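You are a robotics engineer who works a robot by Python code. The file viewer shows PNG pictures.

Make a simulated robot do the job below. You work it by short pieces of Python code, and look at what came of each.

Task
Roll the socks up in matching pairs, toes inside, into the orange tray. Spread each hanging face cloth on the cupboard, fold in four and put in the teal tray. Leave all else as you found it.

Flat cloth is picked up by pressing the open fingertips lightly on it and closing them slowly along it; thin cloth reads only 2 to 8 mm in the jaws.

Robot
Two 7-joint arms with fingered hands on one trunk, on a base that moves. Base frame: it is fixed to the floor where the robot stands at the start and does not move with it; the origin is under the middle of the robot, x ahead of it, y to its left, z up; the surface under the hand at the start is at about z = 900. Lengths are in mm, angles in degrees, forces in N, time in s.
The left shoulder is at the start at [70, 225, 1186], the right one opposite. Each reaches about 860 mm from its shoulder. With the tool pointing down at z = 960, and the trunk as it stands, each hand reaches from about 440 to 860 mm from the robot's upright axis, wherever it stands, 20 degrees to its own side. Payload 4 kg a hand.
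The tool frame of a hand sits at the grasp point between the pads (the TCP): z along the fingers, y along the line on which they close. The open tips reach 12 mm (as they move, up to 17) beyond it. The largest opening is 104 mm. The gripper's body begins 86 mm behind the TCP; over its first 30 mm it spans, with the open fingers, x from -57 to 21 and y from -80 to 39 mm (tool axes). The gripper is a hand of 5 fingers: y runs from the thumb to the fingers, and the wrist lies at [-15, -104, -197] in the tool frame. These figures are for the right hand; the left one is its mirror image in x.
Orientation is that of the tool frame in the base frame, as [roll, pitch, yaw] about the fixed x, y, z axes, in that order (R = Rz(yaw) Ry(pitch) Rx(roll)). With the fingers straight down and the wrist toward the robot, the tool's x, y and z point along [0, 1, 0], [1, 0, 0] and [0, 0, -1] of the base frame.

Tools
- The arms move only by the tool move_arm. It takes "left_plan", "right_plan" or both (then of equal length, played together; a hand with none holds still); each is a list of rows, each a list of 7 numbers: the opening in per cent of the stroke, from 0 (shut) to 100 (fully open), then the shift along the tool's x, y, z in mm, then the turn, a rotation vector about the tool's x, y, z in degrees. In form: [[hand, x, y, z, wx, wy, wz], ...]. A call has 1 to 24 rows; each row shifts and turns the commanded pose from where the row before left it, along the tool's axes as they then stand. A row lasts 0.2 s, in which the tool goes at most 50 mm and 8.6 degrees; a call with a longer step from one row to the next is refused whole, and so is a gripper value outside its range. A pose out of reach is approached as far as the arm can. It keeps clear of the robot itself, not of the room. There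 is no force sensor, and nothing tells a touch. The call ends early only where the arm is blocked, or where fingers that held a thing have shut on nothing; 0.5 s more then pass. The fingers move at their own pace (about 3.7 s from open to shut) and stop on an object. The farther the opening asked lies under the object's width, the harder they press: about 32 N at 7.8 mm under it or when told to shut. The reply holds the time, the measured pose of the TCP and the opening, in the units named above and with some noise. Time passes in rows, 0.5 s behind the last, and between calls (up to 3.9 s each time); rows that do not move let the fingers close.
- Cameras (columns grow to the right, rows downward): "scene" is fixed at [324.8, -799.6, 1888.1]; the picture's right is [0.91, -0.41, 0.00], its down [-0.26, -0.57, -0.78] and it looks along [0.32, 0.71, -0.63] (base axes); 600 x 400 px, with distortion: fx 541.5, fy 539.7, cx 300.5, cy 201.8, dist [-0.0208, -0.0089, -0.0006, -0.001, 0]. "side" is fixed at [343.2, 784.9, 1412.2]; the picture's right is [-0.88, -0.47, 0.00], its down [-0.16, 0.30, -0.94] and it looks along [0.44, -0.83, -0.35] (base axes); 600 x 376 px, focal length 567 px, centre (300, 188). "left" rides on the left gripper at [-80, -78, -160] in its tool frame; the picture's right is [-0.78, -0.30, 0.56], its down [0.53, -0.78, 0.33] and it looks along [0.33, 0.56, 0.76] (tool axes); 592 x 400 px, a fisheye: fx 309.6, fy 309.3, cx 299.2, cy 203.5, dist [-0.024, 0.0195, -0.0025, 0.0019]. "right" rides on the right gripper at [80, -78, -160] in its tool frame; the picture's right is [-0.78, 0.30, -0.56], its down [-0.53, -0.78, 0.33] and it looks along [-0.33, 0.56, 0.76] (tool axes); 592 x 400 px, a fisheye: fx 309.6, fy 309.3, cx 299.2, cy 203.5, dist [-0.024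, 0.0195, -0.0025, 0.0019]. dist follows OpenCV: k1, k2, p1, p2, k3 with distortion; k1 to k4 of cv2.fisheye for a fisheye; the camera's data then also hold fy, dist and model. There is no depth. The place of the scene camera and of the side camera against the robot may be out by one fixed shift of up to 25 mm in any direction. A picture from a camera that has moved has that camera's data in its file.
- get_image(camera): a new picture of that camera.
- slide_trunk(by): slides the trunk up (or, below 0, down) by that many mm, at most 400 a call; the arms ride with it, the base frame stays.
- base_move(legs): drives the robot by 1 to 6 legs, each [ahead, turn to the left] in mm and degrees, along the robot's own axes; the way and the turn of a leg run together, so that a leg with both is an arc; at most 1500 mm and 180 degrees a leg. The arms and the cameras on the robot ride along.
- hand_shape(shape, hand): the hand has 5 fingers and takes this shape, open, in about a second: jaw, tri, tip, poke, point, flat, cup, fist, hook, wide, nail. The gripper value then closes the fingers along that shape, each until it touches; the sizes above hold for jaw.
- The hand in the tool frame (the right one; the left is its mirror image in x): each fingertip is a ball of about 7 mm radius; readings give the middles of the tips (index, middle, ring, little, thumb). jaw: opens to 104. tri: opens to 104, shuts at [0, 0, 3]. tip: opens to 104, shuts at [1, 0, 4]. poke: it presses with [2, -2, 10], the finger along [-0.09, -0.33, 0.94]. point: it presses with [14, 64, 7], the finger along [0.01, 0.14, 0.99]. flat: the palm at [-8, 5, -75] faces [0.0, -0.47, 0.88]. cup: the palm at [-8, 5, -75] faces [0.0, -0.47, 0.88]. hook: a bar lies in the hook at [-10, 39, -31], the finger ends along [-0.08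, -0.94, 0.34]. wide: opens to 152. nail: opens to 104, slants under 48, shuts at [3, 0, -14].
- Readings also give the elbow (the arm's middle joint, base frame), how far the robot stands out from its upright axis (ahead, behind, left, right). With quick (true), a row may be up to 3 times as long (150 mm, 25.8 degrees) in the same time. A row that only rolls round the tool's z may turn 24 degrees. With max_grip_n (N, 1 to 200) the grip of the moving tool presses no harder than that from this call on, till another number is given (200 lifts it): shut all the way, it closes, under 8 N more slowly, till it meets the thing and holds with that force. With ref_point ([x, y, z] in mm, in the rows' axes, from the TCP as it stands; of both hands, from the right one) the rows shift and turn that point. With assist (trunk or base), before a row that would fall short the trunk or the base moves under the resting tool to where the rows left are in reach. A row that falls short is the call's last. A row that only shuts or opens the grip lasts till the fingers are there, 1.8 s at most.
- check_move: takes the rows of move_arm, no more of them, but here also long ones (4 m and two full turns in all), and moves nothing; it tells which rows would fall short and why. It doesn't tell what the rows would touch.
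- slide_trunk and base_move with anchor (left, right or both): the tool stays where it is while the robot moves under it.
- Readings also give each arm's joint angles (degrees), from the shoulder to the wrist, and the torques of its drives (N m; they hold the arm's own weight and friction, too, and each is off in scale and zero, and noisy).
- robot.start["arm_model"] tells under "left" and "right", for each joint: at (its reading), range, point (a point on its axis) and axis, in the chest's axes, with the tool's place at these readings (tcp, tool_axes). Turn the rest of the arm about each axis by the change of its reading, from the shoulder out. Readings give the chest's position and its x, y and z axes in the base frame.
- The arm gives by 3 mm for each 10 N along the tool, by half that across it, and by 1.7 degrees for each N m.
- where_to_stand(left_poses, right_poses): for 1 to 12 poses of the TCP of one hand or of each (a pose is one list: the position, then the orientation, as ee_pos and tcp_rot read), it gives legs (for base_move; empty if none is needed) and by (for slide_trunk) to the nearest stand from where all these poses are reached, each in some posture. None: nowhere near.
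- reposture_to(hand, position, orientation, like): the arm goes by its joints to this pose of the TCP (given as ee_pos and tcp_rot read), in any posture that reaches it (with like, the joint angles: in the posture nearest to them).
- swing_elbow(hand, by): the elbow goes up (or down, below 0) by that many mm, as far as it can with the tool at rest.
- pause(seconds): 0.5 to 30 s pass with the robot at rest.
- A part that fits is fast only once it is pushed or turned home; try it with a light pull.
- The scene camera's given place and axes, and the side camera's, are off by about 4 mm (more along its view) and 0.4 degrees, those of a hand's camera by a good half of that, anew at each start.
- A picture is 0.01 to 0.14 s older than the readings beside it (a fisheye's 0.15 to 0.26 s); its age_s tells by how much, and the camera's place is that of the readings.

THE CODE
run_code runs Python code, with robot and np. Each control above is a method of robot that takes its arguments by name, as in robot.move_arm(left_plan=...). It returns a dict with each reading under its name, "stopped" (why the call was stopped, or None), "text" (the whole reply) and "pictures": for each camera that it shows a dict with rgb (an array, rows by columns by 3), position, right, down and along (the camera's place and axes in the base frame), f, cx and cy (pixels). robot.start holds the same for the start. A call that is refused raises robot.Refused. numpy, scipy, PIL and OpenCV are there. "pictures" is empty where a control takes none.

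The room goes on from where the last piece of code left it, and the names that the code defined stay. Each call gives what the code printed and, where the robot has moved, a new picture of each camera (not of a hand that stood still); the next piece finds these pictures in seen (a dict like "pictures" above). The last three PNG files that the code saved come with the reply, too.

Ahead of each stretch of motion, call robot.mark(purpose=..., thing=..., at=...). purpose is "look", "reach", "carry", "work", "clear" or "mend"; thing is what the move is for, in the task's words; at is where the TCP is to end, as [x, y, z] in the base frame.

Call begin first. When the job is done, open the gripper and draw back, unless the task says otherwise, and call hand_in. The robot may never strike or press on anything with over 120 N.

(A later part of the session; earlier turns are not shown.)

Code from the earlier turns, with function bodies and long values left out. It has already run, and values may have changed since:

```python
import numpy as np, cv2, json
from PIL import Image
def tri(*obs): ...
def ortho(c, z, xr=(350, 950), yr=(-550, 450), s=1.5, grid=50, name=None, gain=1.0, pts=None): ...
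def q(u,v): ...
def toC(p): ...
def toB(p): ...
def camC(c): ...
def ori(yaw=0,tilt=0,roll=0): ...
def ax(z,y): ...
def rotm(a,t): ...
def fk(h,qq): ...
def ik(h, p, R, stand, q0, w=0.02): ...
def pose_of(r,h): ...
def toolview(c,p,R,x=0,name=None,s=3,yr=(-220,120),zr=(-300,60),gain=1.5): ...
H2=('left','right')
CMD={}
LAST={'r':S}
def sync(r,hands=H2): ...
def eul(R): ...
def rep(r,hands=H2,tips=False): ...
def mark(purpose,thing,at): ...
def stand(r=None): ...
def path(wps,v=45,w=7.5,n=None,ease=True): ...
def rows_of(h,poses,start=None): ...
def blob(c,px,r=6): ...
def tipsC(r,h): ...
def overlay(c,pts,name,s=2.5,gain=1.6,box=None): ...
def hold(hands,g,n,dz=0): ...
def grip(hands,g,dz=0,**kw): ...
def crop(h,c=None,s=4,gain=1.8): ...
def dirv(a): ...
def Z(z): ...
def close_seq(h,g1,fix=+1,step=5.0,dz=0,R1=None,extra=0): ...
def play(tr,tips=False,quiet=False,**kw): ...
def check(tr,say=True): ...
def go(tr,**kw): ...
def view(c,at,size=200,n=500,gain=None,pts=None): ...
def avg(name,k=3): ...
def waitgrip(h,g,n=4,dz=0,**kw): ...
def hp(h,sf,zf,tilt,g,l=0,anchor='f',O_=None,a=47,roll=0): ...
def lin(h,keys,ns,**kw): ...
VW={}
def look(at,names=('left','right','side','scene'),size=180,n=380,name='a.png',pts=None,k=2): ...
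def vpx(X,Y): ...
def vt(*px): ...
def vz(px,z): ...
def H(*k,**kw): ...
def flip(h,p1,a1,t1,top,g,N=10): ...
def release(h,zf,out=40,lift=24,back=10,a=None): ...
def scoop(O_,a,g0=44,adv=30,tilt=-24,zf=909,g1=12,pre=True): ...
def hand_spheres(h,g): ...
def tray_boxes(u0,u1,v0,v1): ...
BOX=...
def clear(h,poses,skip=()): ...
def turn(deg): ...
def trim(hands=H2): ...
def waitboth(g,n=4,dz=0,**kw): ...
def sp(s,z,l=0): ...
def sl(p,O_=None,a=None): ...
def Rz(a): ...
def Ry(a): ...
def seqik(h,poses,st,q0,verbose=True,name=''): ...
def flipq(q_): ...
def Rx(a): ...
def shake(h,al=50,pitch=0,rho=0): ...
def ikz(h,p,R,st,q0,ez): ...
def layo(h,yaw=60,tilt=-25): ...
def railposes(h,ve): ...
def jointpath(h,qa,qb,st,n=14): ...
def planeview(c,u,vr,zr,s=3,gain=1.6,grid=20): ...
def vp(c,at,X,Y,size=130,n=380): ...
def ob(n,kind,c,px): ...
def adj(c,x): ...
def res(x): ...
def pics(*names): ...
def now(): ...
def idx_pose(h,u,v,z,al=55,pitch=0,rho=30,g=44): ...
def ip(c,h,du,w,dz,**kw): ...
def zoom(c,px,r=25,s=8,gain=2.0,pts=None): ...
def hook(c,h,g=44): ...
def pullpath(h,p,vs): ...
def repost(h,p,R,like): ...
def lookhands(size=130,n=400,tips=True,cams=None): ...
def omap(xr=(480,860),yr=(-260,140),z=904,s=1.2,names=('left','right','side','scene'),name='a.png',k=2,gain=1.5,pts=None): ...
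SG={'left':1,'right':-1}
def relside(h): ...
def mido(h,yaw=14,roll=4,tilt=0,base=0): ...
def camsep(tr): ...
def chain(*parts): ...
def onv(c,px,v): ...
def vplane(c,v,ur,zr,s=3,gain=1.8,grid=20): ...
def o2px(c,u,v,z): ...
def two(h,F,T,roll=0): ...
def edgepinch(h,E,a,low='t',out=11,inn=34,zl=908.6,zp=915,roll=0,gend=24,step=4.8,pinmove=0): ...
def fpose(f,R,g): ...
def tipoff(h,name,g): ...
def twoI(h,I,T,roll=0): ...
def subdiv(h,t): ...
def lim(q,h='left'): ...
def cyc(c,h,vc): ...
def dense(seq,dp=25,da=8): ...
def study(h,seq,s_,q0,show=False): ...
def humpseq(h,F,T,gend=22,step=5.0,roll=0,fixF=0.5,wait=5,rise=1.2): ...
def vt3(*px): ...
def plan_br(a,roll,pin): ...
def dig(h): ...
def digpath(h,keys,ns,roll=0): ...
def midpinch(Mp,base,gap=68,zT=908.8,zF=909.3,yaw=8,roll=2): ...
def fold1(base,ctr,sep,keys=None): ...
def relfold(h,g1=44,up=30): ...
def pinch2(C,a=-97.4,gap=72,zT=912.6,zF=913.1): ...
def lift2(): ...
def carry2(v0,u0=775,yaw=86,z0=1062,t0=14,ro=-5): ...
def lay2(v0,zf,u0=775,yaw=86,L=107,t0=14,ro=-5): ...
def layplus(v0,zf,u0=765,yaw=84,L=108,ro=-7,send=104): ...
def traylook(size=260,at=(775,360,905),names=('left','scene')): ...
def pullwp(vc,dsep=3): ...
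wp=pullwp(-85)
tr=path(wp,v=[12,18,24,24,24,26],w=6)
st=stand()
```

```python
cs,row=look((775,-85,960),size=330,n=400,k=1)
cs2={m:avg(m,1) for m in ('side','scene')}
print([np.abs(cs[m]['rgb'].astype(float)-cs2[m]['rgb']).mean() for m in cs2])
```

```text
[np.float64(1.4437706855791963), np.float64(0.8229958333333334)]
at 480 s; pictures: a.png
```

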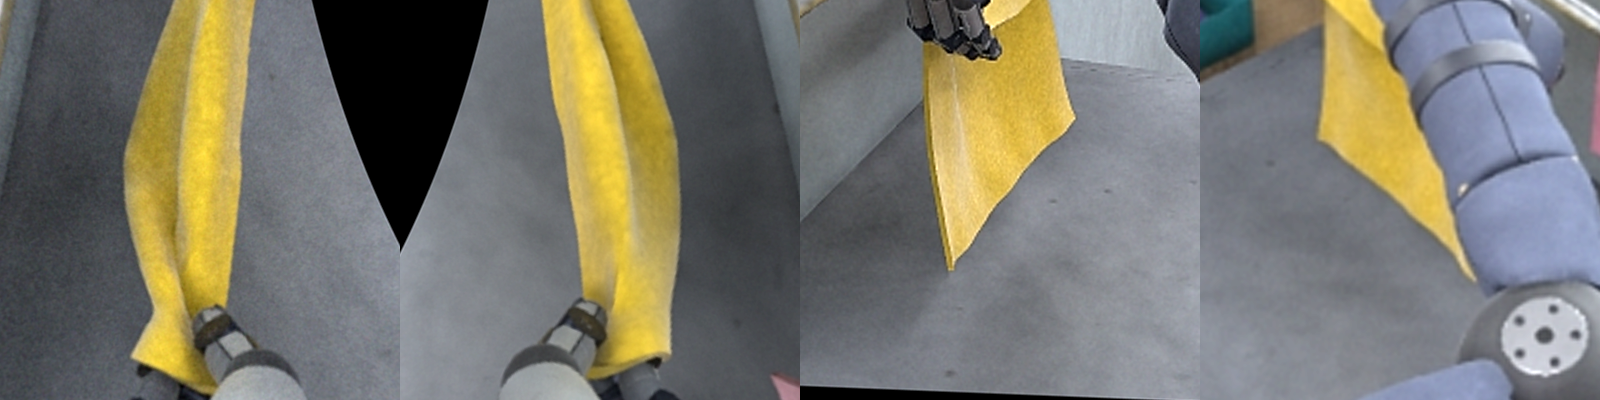

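```python
print(vt3((951,271),(1319,140)),vt3((1075,119),(1477,282)))
```

```text
(array([774.1,  22.7, 954.7]), [1.5, 1.5]) (array([ 748.2, -211.1,  981.7]), [0.4, 0.4])
at 480 s; pictures: none, as the robot has not moved
```

```python
def laywp(keys):
    return {h:[((u,CMD[h][0][1],z),shake(h,55,pt,30),2) for u,z,pt in keys] for h in H2}
keys=[(782,1110,60),(781,1080,60),(763,1066,64),(720,1047,72),(660,1004,80),(592,940,88),(558,918,90)]
tr=path(laywp(keys),v=[18,14,12,18,24,22,12],w=6)
print({h:clear(h,tr[h]) for h in H2},camsep(tr),len(tr['left']));check(tr)
print(BOX.keys())
```

```text
{'left': {'cup': (1.6, 20, 0)}, 'right': {'cup': (1.6, 20, 0)}} (162, 8) 21
21 rows: every row is in reach
dict_keys(['orange', 'teal', 'table', 'cup', 'bench', 'wall', 'sill', 'rail'])
at 480 s; pictures: scene, side
```

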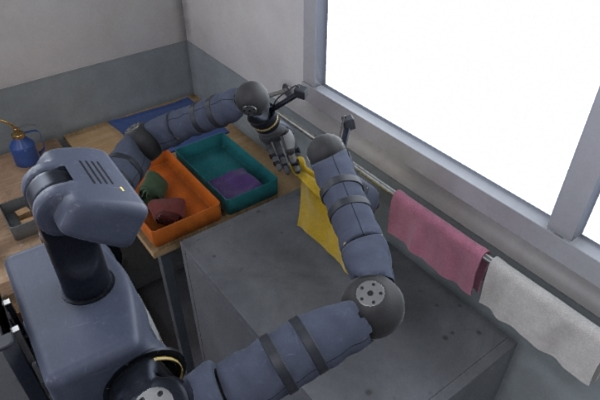

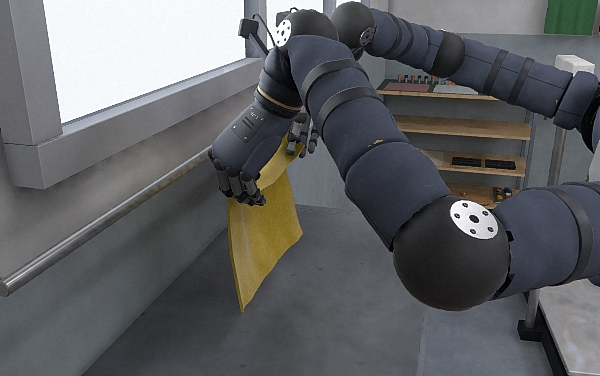

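```python
mark('work','yellow face cloth',(558,-85,918))
k=[i for i,a in enumerate(tr['left']) if a[0][0]<700][0]
trA={h:tr[h][:k+1] for h in H2};trB={h:tr[h][k+1:] for h in H2}
r=go(trA)
cs,row=look((770,-85,930),size=330,n=400,k=1)
```

```text
t 482.4 stopped None
left [ 692.8   12.3 1029.8] d [-0.9  0.7 -0.3] ypr [ 52.6 -26.9 -13.9] dR 0.3 grip 0.0 q [79, 56, -66, 110, 76, -99, 113] elb [455.0, 278.0, 1158.0]
right [ 693.4 -181.  1029.8] d [-0.2  0.6 -0.3] ypr [-53.  -26.9  14. ] dR 0.4 grip 0.0 q [95, 16, -87, 94, 80, -92, 136] elb [544.0, -507.0, 1218.0]
at 483 s; pictures: scene, right, left, side, a.png
```

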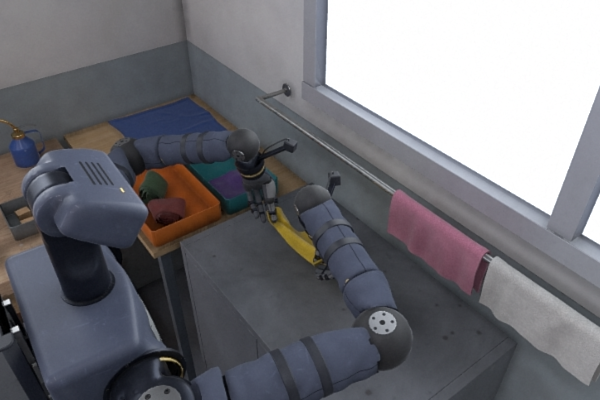

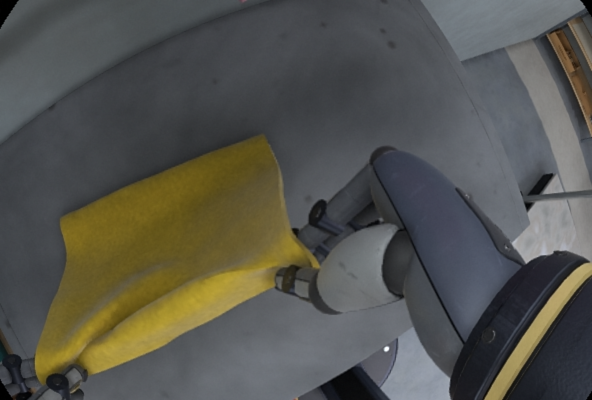

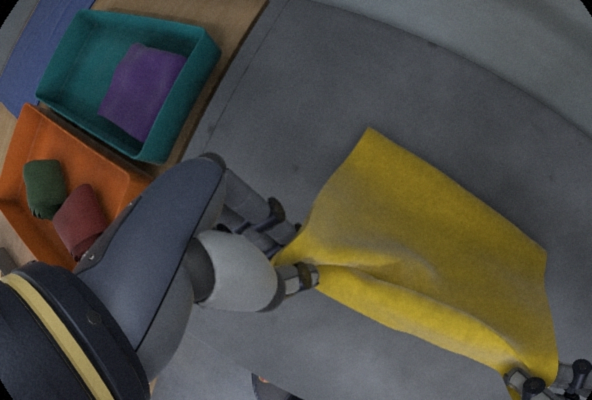

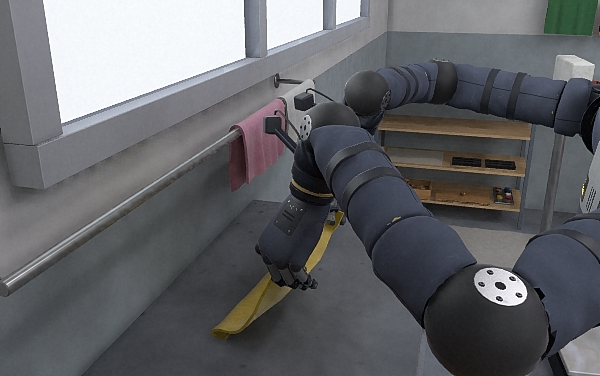

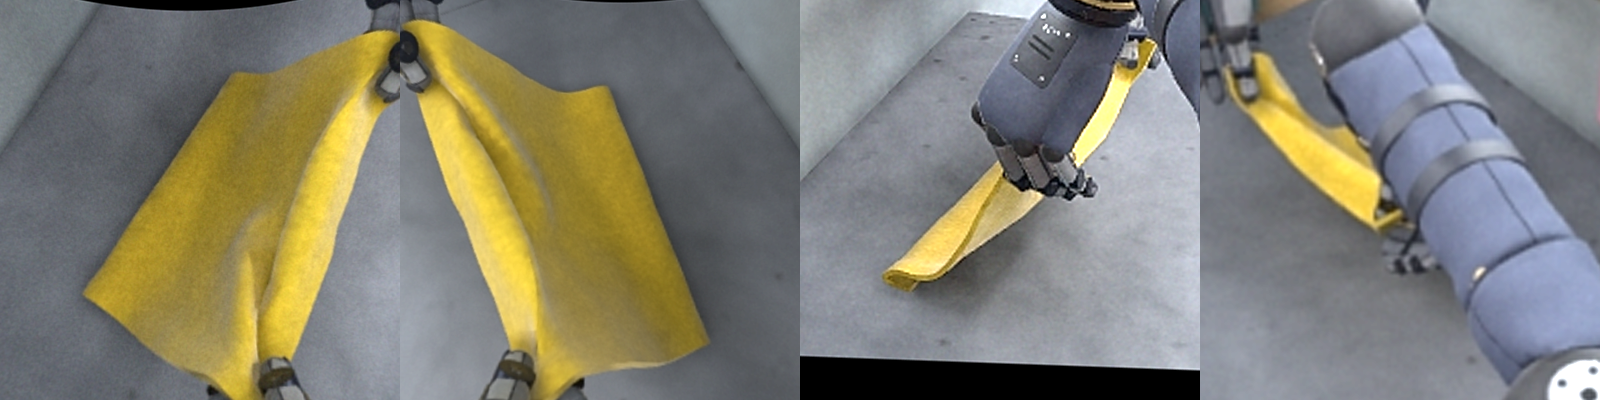

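```python
cs,row=look((800,35,910),size=110,n=400,k=2,name=None);VWL=dict(VW)
cs,row2=look((800,-205,910),size=110,n=400,k=2,name=None);VWR=dict(VW)
Image.fromarray(np.vstack([row,row2])).save('a.png')
```

```text
at 483 s; pictures: a.png
```

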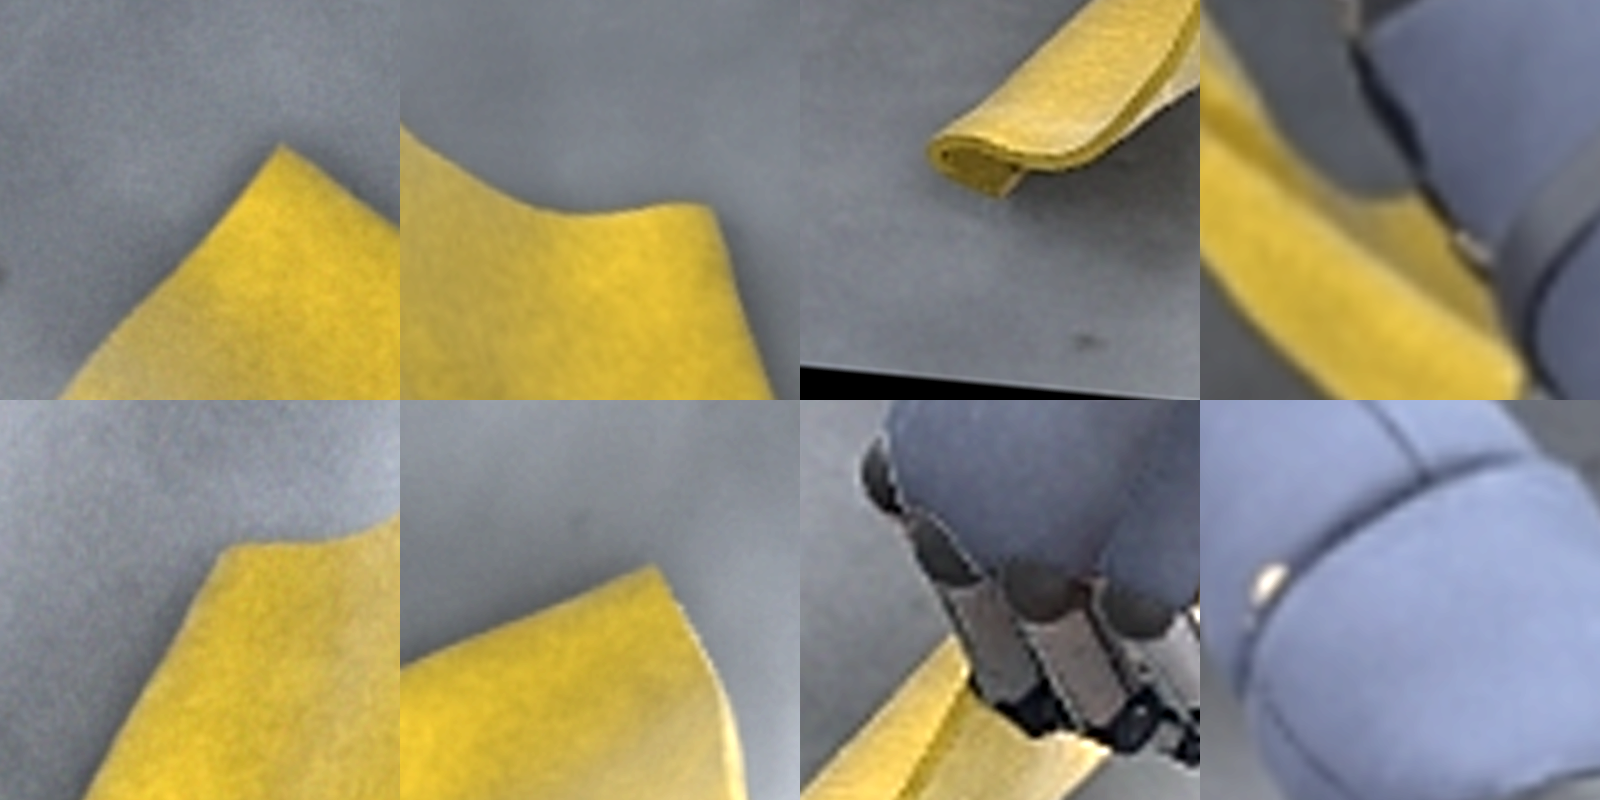

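```python
mark('work','yellow face cloth',(650,-85,1060))
tr=path(laywp([(672,1058,74),(648,1062,76)]),v=[14,12],w=6)
r=go(tr)
cs,row=look((780,35,920),size=130,n=400,k=2,name=None);VWL=dict(VW)
cs,row2=look((780,-205,920),size=130,n=400,k=2,name=None);VWR=dict(VW)
Image.fromarray(np.vstack([row,row2])).save('a.png')
```

```text
t 484.3 stopped None
left [ 647.4   12.8 1062. ] d [-0.6  1.2 -0. ] ypr [ 52.8 -27.2 -13.9] dR 0.2 grip 0.0 q [82, 59, -63, 119, 82, -104, 118] elb [439.0, 291.0, 1170.0]
right [ 647.8 -181.  1061.3] d [-0.2  0.6 -0.7] ypr [-52.8 -27.3  13.9] dR 0.2 grip 0.0 q [99, 17, -84, 102, 84, -96, 142] elb [539.0, -516.0, 1237.0]
at 485 s; pictures: scene, right, left, side, a.png
```

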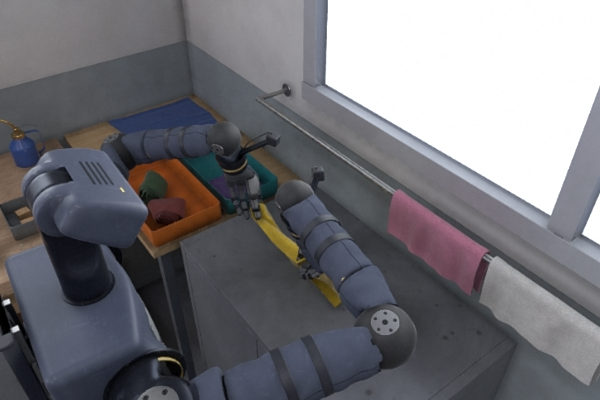

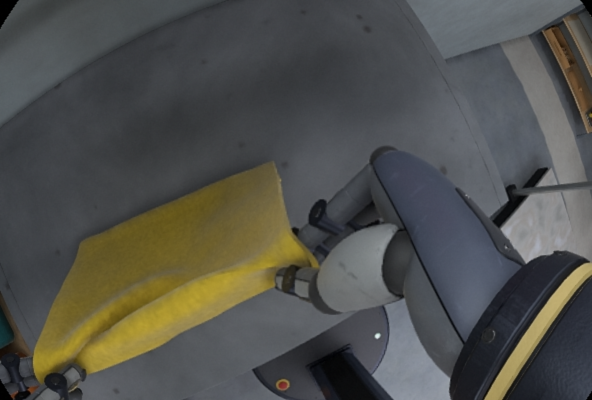

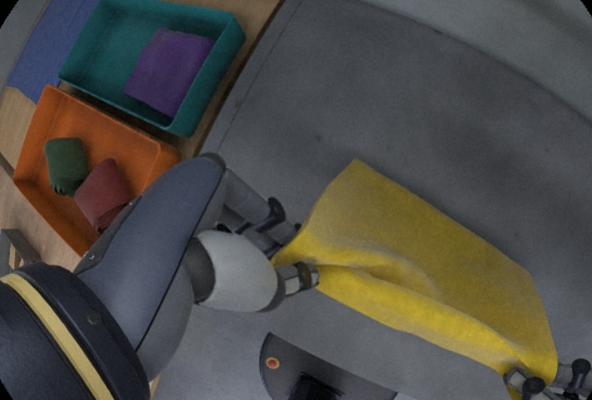

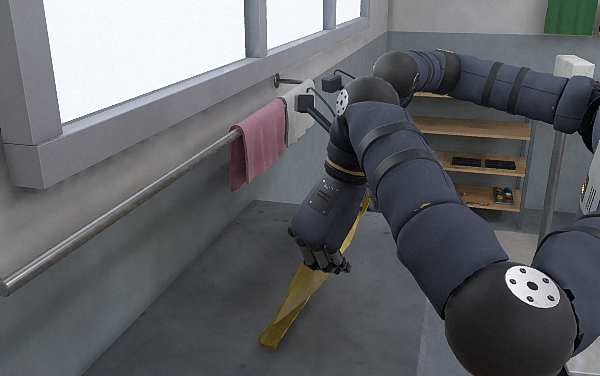

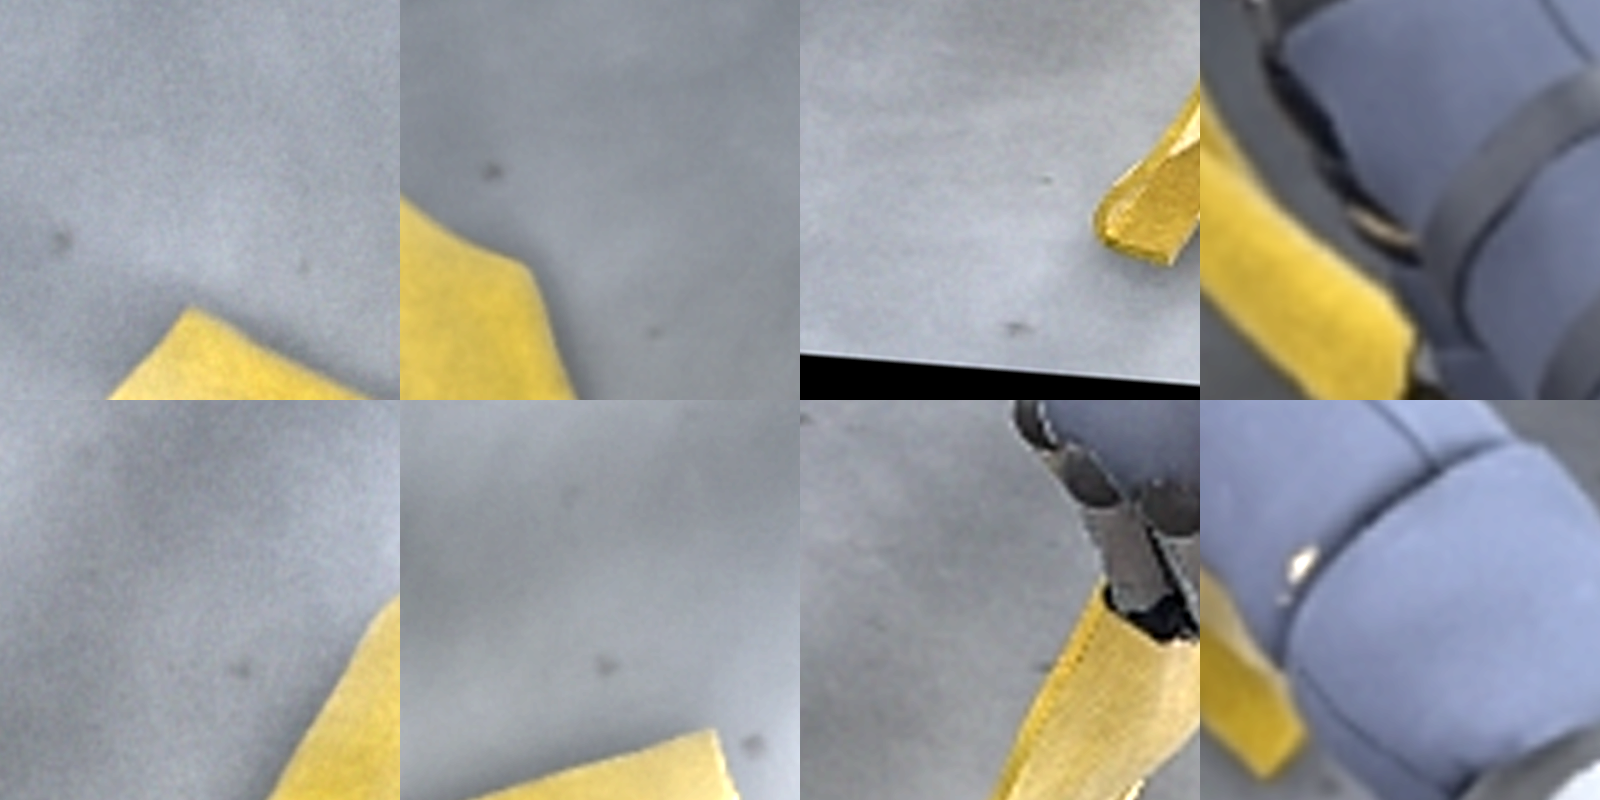

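```python
mark('mend','yellow face cloth',(695,-85,1140))
tr=path(laywp([(675,1105,70),(695,1140,64)]),v=[20,16],w=6)
r=go(tr)
cs,row=look((705,-85,1010),size=330,n=700,k=1,names=('side','scene'))
```

```text
t 486.7 stopped None
left [ 694.7   12.1 1140.3] d [-0.3  0.5  0.3] ypr [ 48.6 -19.6 -23.6] dR 0.4 grip 0.0 q [89, 56, -60, 113, 77, -104, 114] elb [456.0, 278.0, 1196.0]
right [ 695.2 -180.8 1140. ] d [ 0.2  0.8 -0. ] ypr [-48.8 -19.6  23.8] dR 0.1 grip 0.0 q [105, 16, -81, 97, 79, -97, 137] elb [533.0, -510.0, 1277.0]
at 487 s; pictures: scene, right, left, side, a.png
```

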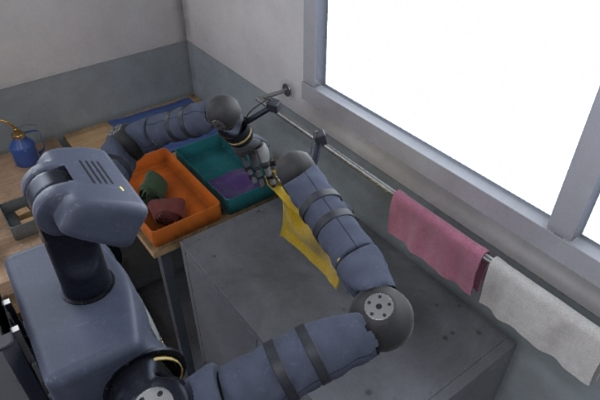

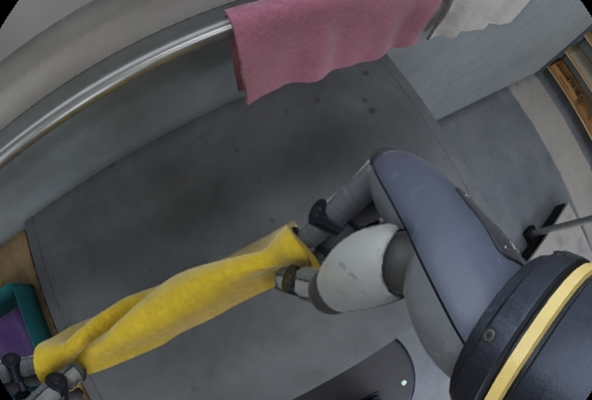

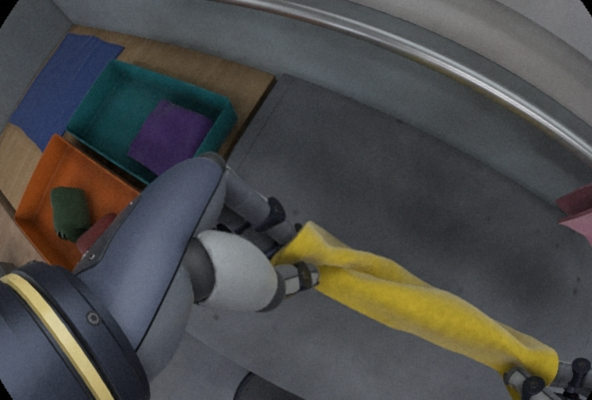

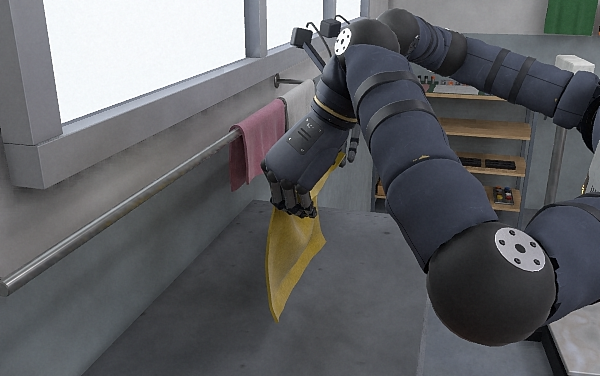

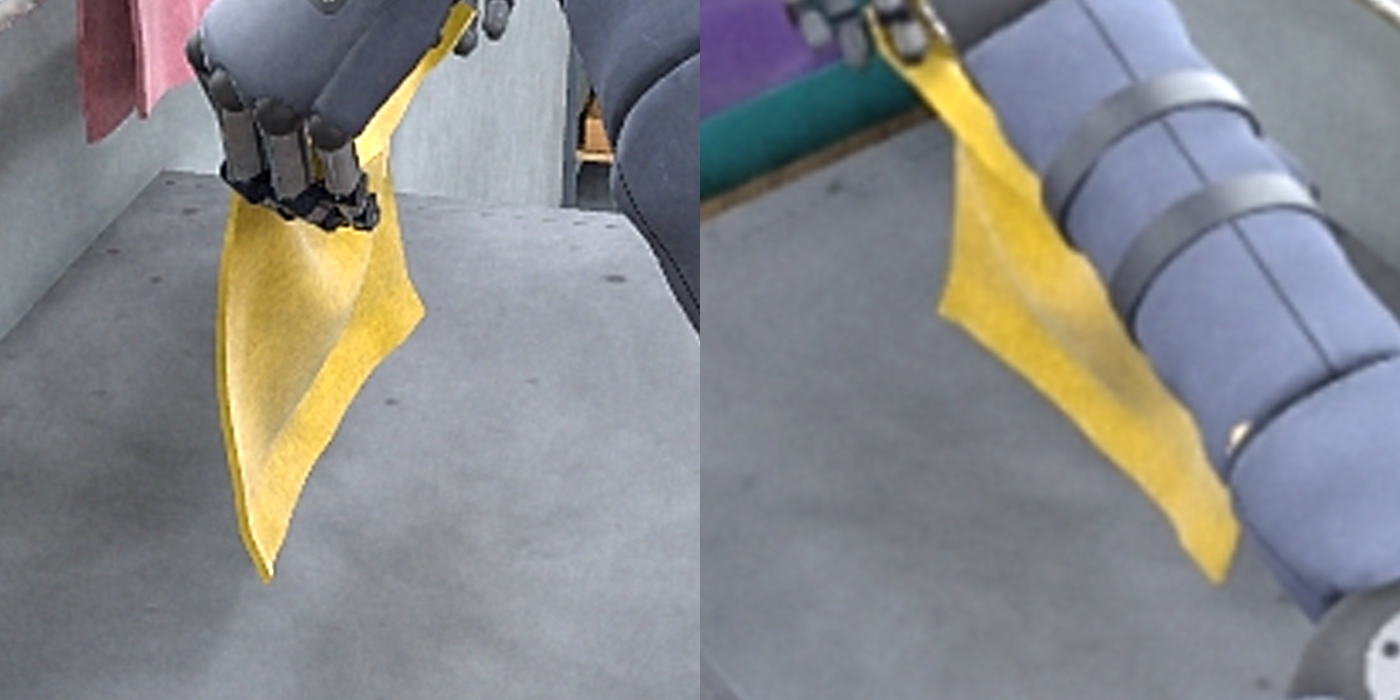

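```python
ims=[];cl=[]
for i in range(6):
    r=robot.get_image(camera='side');cl.append(r.get('clock'));ims.append(r['pictures']['side']['rgb'][190:340,245:345])
print(cl, r['text'][:300])
Image.fromarray(np.hstack(ims)).resize((1800,450),Image.LANCZOS).save('a.png')
cs,row=look((705,-85,1010),size=330,n=700,k=1,names=('side','scene'),name='b.png')
```

```text
[None, None, None, None, None, None] taken
at 489 s; pictures: a.png, b.png
```

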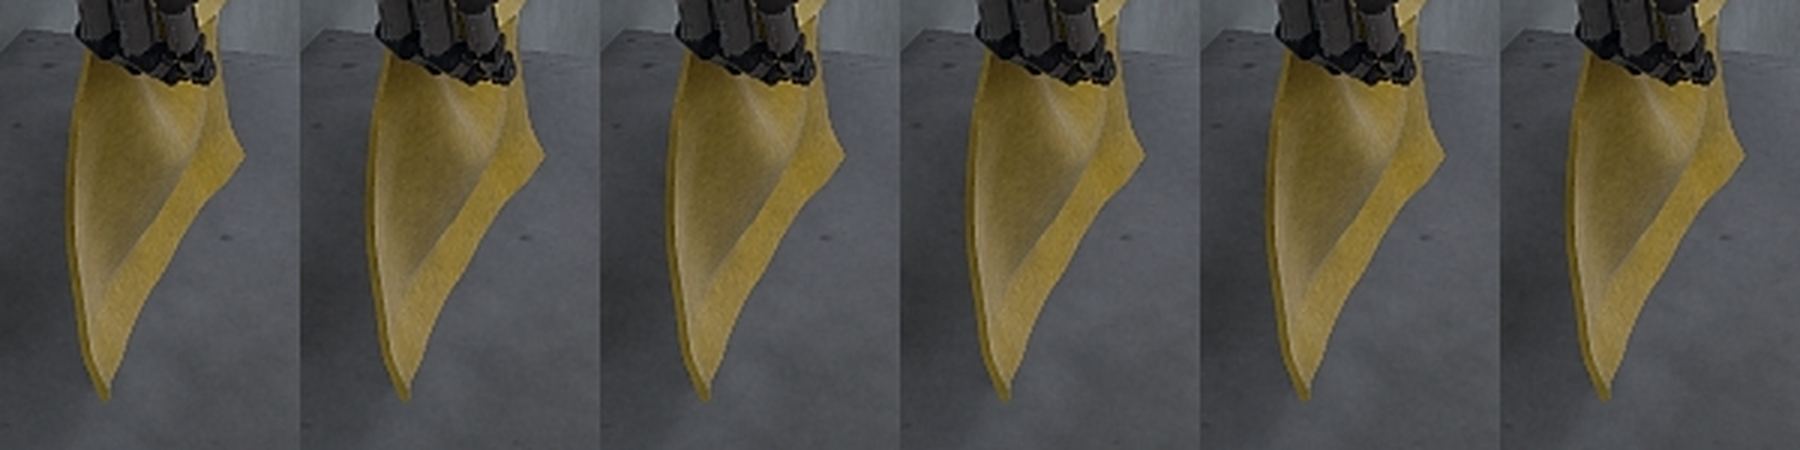

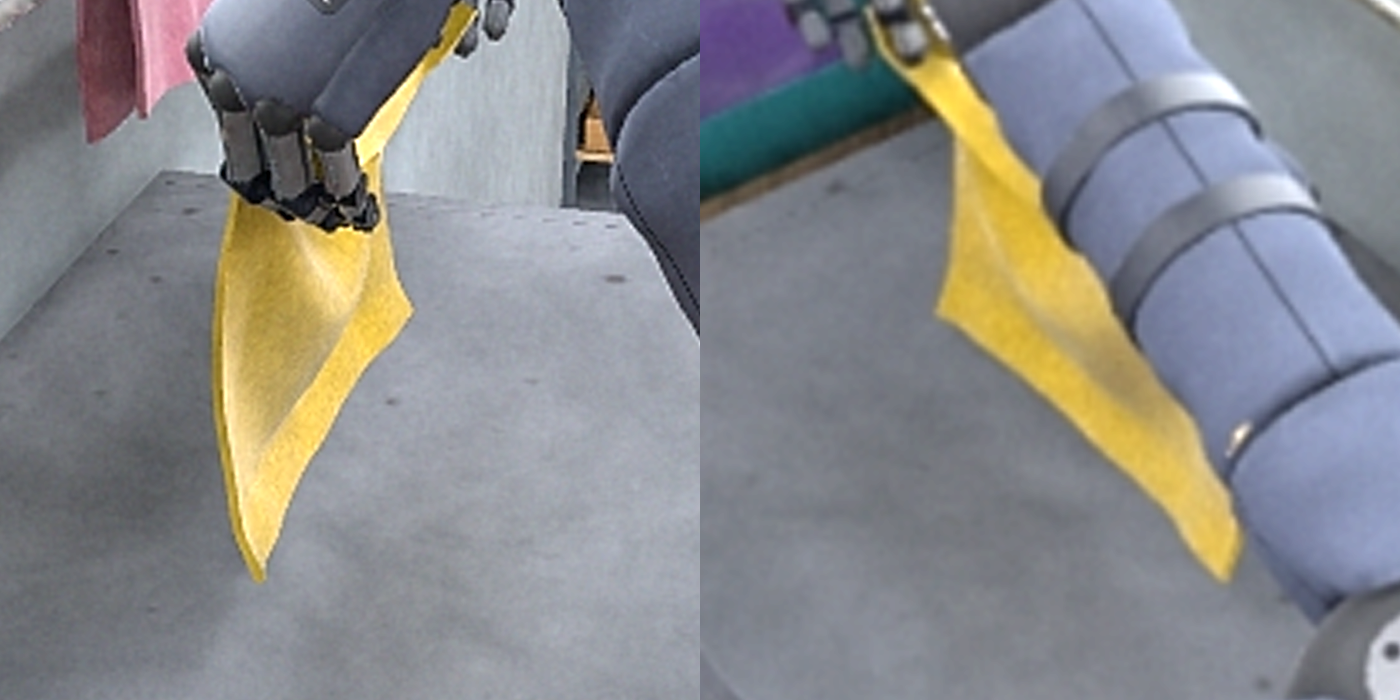

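```python
print(vt3((262,581),(937,316)),vt3((413,312),(1227,581)))
def chainsim(rows,x0,filt=(0.1,0.1),delay=0.05,c=22.,mu=0.35,kink=35,damp=0.8,N=9,l=24.6,dt=4e-4,tend=0.6,settle=1.5):
    # rows: list of (u,z,pitch) at 0.2 s; planar chain, unit mass per node; c bending length
    g=9810.;kb=g*c**3/l/l   # moment per radian
    rest=np.zeros(N+1);rest[N-1]=-np.radians(kink);rest[4]=-np.radians(25)
    def clampdir(pt): a=np.radians(90-pt-20);return np.array([np.cos(a),np.sin(a)])
    x=np.zeros((N+2,2));h=np.array(x0,float)
    x[1]=h[:2];x[0]=x[1]-l*clampdir(h[2]);ang=np.radians(90-h[2]-20)
    for i in range(2,N+2):
        ang=max(ang-np.radians(45),-np.pi/2);x[i]=x[i-1]+l*np.array([np.cos(ang),np.sin(ang)])
    v=np.zeros_like(x);R_=np.vstack([h,np.array(rows,float)]);T=np.arange(len(R_))*0.2
    f1=h.copy();f2=h.copy();ks=2.0e6;log=[]
    n0=int(settle/dt);n1=int((T[-1]+tend)/dt)
    for k in range(-n0,n1):
        t=k*dt
        if k>=0:
            tt=max(t-delay,0);aim=np.array([np.interp(tt,T,R_[:,j]) for j in range(3)])
            f1+=(aim-f1)*dt/filt[0];f2+=(f1-f2)*dt/filt[1]
        x[1]=f2[:2];x[0]=x[1]-l*clampdir(f2[2])
        d=x[1:]-x[:-1];L=np.hypot(d[:,0],d[:,1]);e=d/L[:,None];nn=np.c_[-e[:,1],e[:,0]]
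        dv=v[1:]-v[:-1]
        F=np.zeros_like(x);F[:,1]-=g;F[-1,1]+=g/2
        fs=(ks*0.5*(L-l)+200*(dv*e).sum(1))[:,None]*e;F[:-1]+=fs;F[1:]-=fs
        a=np.arctan2(e[:,1],e[:,0]);th=(np.diff(a)+np.pi)%(2*np.pi)-np.pi;om=np.diff((dv*nn).sum(1)/L)
        M=kb*(th-rest[:N]*0-np.r_[rest[1:N+1]][::1]*0-np.r_[rest[:N]])+kb*0.01*om
        fa=(M/L[:-1])[:,None]*nn[:-1];fb=(M/L[1:])[:,None]*nn[1:]
        F[:-2]-=fa;F[1:-1]+=fa+fb;F[2:]-=fb
        m=np.ones((N+2,1));m[-1]=.5
        v+=dt*(F/m-(damp if k>=0 else 9)*v)
        hit=x[:,1]+dt*v[:,1]<902.5
        if hit.any():
            jn=np.where(hit,(902.5-x[:,1])/dt-v[:,1],0);v[:,1]+=jn;v[:,0]-=np.sign(v[:,0])*np.minimum(np.abs(v[:,0]),mu*np.maximum(jn,0))
        v[:2]=0;x+=dt*v
        if k>=0 and k%int(0.05/dt)==0: log.append(x[1:].copy())
    return np.array(log)
import time;t0=time.time()
old=[(a[0],a[1],a[2]) for a in [(770,1140,63),(778,1122,61),(782,1106,60),(782,1092,60),(781,1079,60),(773,1071,62),(763,1066,64),(748,1059,67),(732,1052,70),(714,1043,73),(693,1030,76)]]
lg=chainsim(old,(765,1150,64));print(time.time()-t0);print(lg[0].round().tolist());print(lg[-1].round().tolist())
```

```text
(array([714.3,  24.1, 947.9]), [1.5, 1.5]) (array([ 706.1, -219.3,  966.8]), [0.5, 0.5])
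0.8087952136993408
[[765.0, 1150.0], [768.0, 1125.0], [768.0, 1101.0], [768.0, 1076.0], [769.0, 1052.0], [768.0, 1027.0], [768.0, 1002.0], [768.0, 978.0], [770.0, 953.0], [762.0, 930.0]]
[[693.0, 1030.0], [698.0, 1006.0], [699.0, 981.0], [701.0, 957.0], [708.0, 933.0], [718.0, 911.0], [741.0, 902.0], [766.0, 905.0], [790.0, 902.0], [766.0, 902.0]]
at 489 s; pictures: none, as the robot has not moved
```

```python
tail=[(655,998,80),(622,970,84),(592,943,88),(570,925,90),(562,918,90)]
cands={
'A':[(738,1137,62),(783,1125,60),(757,1086,64),(722,1052,70),(688,1024,76)]+tail,
'B':[(738,1130,62),(783,1112,60),(748,1078,65),(712,1046,71),(682,1020,76)]+tail,
'C':[(738,1138,62),(785,1130,60),(772,1084,62),(738,1050,68),(695,1026,76)]+tail,
'D':[(738,1125,62),(785,1110,60),(760,1068,64),(724,1036,70),(688,1016,76)]+tail,
'E':[(740,1122,62),(788,1108,60),(780,1060,62),(742,1030,69),(698,1014,76)]+tail,
}
def evalc(rows,x0=(695,1140,64)):
    res=[]
    for filt,delay in [((0.1,0.1),0.05),((0.04,0.04),0.17),((0.19,0.02),0.04)]:
        for l,kink,c,mu in [(24.3,35,22,.35),(22,35,22,.35),(24.3,45,30,.25),(22,45,30,.25)]:
            lg=chainsim(rows,x0,filt=filt,delay=delay,N=8,l=l,kink=kink,c=c,mu=mu,settle=1.0);x=lg[-1]
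            k=np.argmax(lg[:,-1,1]<903.5);d=lg[k,-1]-lg[k,-2]
            res.append('%s%d/%d'%('ok' if (np.diff(x[2:,0])>5).all() else 'XX',np.degrees(np.arctan2(d[0],-d[1])),lg[k,-1,0]))
    return res
for n,rows in cands.items(): print(n,evalc(rows))
```

```text
A ['ok9/809', 'ok-7/766', 'ok-10/803', 'XX-44/744', 'ok25/827', 'ok15/787', 'ok7/824', 'XX-29/768', 'ok7/800', 'ok-17/753', 'ok-24/788', 'XX-51/728']
B ['ok10/814', 'ok0/776', 'ok-5/809', 'XX-30/761', 'ok45/828', 'ok46/790', 'ok23/828', 'ok-19/775', 'ok10/806', 'ok-4/764', 'ok-9/800', 'XX-45/740']
C ['ok2/819', 'ok-6/785', 'ok-13/814', 'XX-44/763', 'ok34/843', 'ok14/806', 'ok8/840', 'XX-32/785', 'ok1/811', 'ok-15/770', 'ok-25/801', 'XX-51/747']
D ['ok-15/811', 'ok3/802', 'ok-9/816', 'ok-17/796', 'ok-13/835', 'ok30/822', 'ok0/844', 'ok3/818', 'ok-12/809', 'ok0/792', 'ok-14/811', 'XX-33/776']
E ['XX-29/800', 'ok2/822', 'ok-21/808', 'ok-26/815', 'XX-39/819', 'ok22/848', 'ok-28/829', 'ok3/847', 'XX-35/799', 'ok-2/812', 'ok-27/807', 'ok-18/807']
at 489 s; pictures: none, as the robot has not moved
```

```python
cands={
'F':[(740,1122,62),(785,1102,60),(743,1076,66),(703,1047,72),(675,1020,77)]+tail,
'G':[(740,1122,62),(786,1106,60),(749,1073,66),(714,1038,72),(680,1015,77)]+tail,
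'H':[(742,1125,62),(788,1108,60),(728,1070,67),(678,1028,75)]+tail[0:],
'I':[(742,1125,62),(790,1106,60),(735,1062,67),(685,1022,75)]+tail[0:],
'J':[(742,1120,62),(790,1100,60),(715,1060,68),(665,1015,77)]+tail[1:],
'K':[(742,1128,62),(790,1114,60),(725,1062,68),(672,1015,77)]+tail[1:],
}
for n,rows in cands.items(): print(n,evalc(rows))
```

```text
F ['ok13/817', 'ok12/777', 'ok-3/812', 'XX-36/755', 'XX44/825', 'ok47/783', 'ok26/825', 'ok-11/772', 'ok17/808', 'ok-6/766', 'ok-4/804', 'XX-50/733']
G ['ok7/818', 'ok2/793', 'ok-7/818', 'ok-45/766', 'ok55/835', 'ok60/796', 'ok35/836', 'ok-1/804', 'ok9/812', 'ok-1/781', 'ok-5/810', 'XX-28/767']
H ['ok21/817', 'ok7/783', 'ok2/813', 'ok-34/759', 'XX49/820', 'ok72/775', 'ok36/821', 'ok47/782', 'ok30/809', 'ok16/773', 'ok6/805', 'ok-34/753']
I ['ok3/820', 'ok21/799', 'ok0/822', 'ok-13/788', 'ok66/831', 'ok32/808', 'ok50/834', 'ok19/808', 'ok9/816', 'ok32/788', 'ok0/815', 'ok-32/769']
J ['ok1/812', 'ok35/791', 'ok13/820', 'ok-1/784', 'ok59/817', 'ok89/767', 'ok50/820', 'ok23/795', 'ok24/815', 'ok12/785', 'ok6/812', 'ok-8/779']
K ['ok26/822', 'ok22/792', 'ok6/819', 'ok-10/783', 'ok62/824', 'ok90/775', 'ok48/826', 'ok19/801', 'ok20/815', 'ok35/782', 'ok12/811', 'ok-28/764']
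at 489 s; pictures: none, as the robot has not moved
```

```python
rows=[(742,1125,62),(790,1106,60),(735,1062,67),(686,1023,75),(658,1000,80),(645,988,82)]
tr={h:[(np.array([u,CMD[h][0][1],z],float),shake(h,55,pt,30),2) for u,z,pt in rows] for h in H2}
print({h:clear(h,tr[h]) for h in H2},camsep(tr))
mark('work','yellow face cloth',(645,-85,988))
r=go(tr,quick=True)
cs,row=look((800,35,920),size=160,n=400,k=2,name=None);VWL=dict(VW)
cs,row2=look((800,-205,920),size=160,n=400,k=2,name=None);VWR=dict(VW)
Image.fromarray(np.vstack([row,row2])).save('a.png')
```

```text
{'left': {}, 'right': {}} (162, 0)
t 491.2 stopped None
left [644.6  13.  988.6] d [-0.4  1.4  0.6] ypr [ 55.4 -30.7  -7.7] dR 0.6 grip 0.0 q [75, 59, -68, 116, 79, -98, 116] elb [437.0, 291.0, 1147.0]
right [ 644.6 -181.1  987.7] d [-0.4  0.5 -0.3] ypr [-55.6 -30.7   8.2] dR 0.1 grip 0.0 q [91, 17, -88, 100, 82, -92, 140] elb [544.0, -515.0, 1194.0]
at 491 s; pictures: scene, right, left, side, a.png
```

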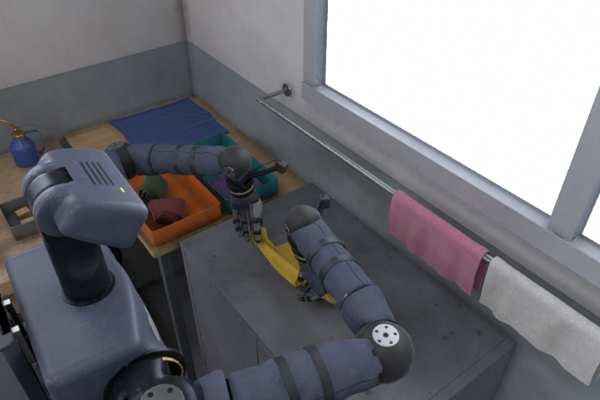

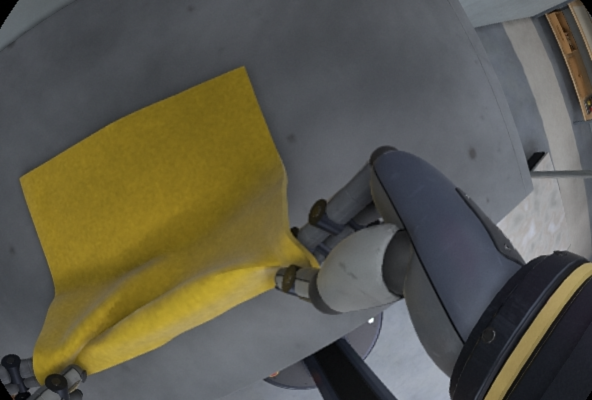

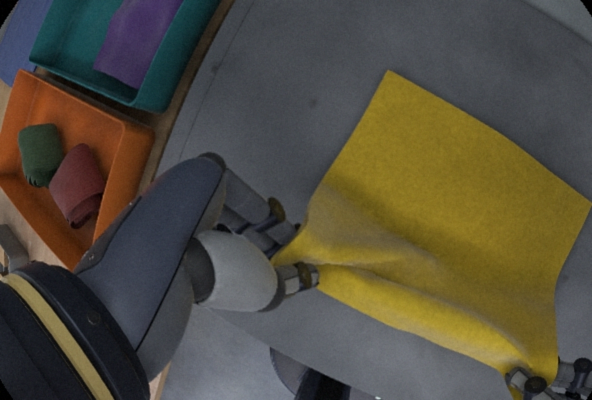

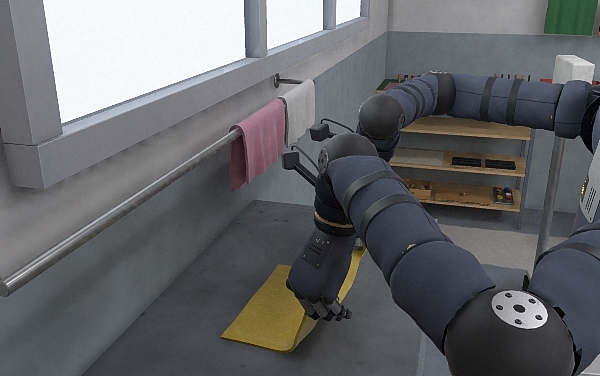

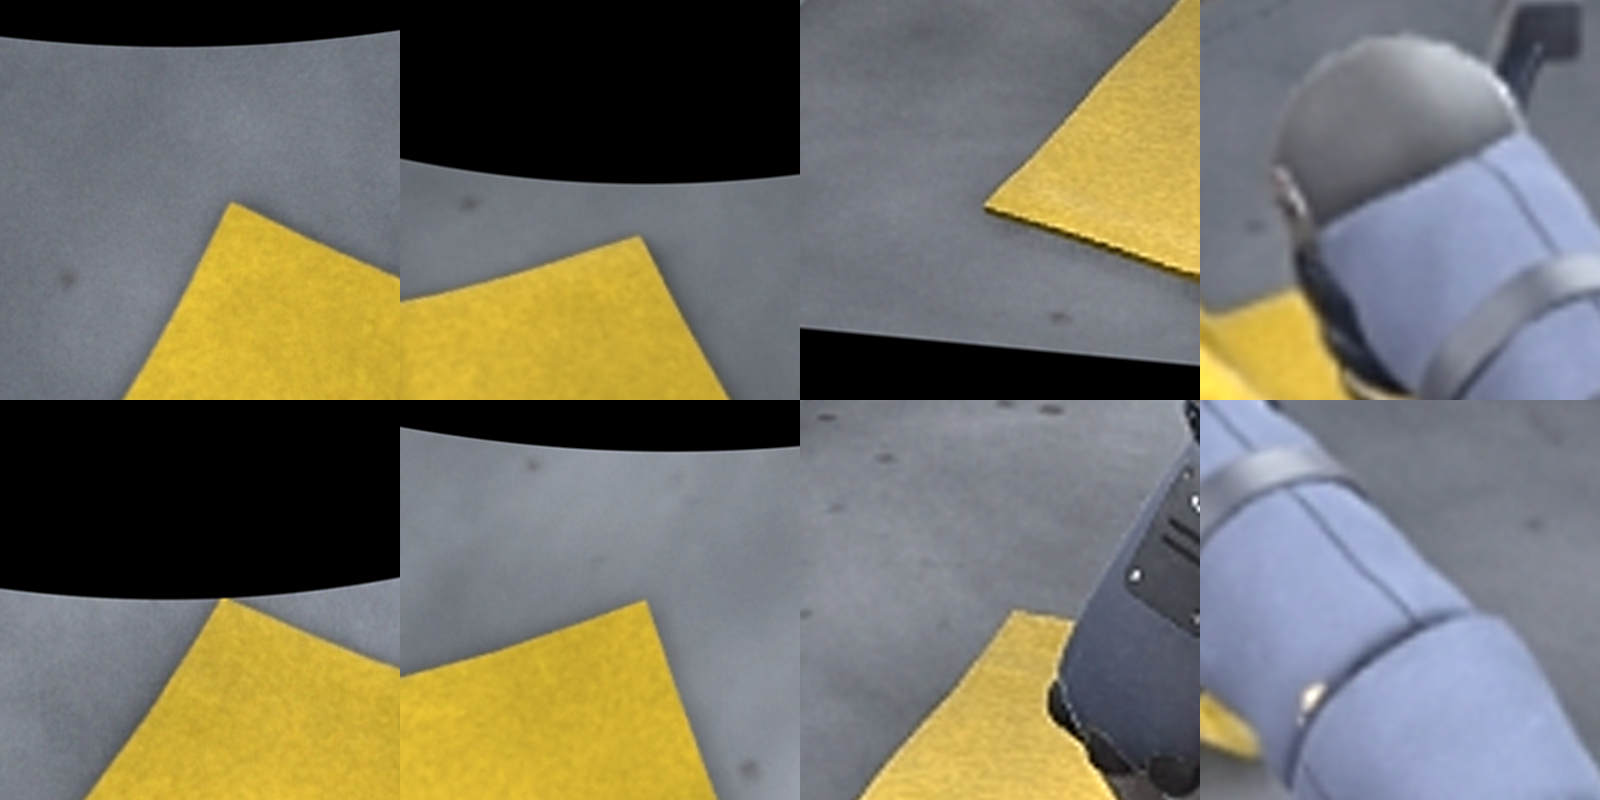

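```python
mark('work','yellow face cloth',(570,-85,918))
tr=path(laywp([(612,958,86),(586,932,89),(570,918,90)]),v=[22,20,12],w=6)
r=go(tr)
cs=omap((480,860),(-260,90),z=904,s=1.2)
```

```text
t 493.1 stopped None
left [569.3  13.1 919. ] d [-0.7  1.5  1. ] ypr [ 59.9 -34.9  -0.1] dR 0.1 grip 0.0 q [66, 64, -71, 126, 78, -94, 121] elb [405.0, 308.0, 1127.0]
right [ 570.3 -181.4  917.8] d [ 0.3  0.2 -0.2] ypr [-59.7 -34.9   0.2] dR 0.3 grip 0.0 q [84, 18, -92, 108, 82, -90, 148] elb [540.0, -522.0, 1152.0]
at 493 s; pictures: scene, right, left, side, a.png
```

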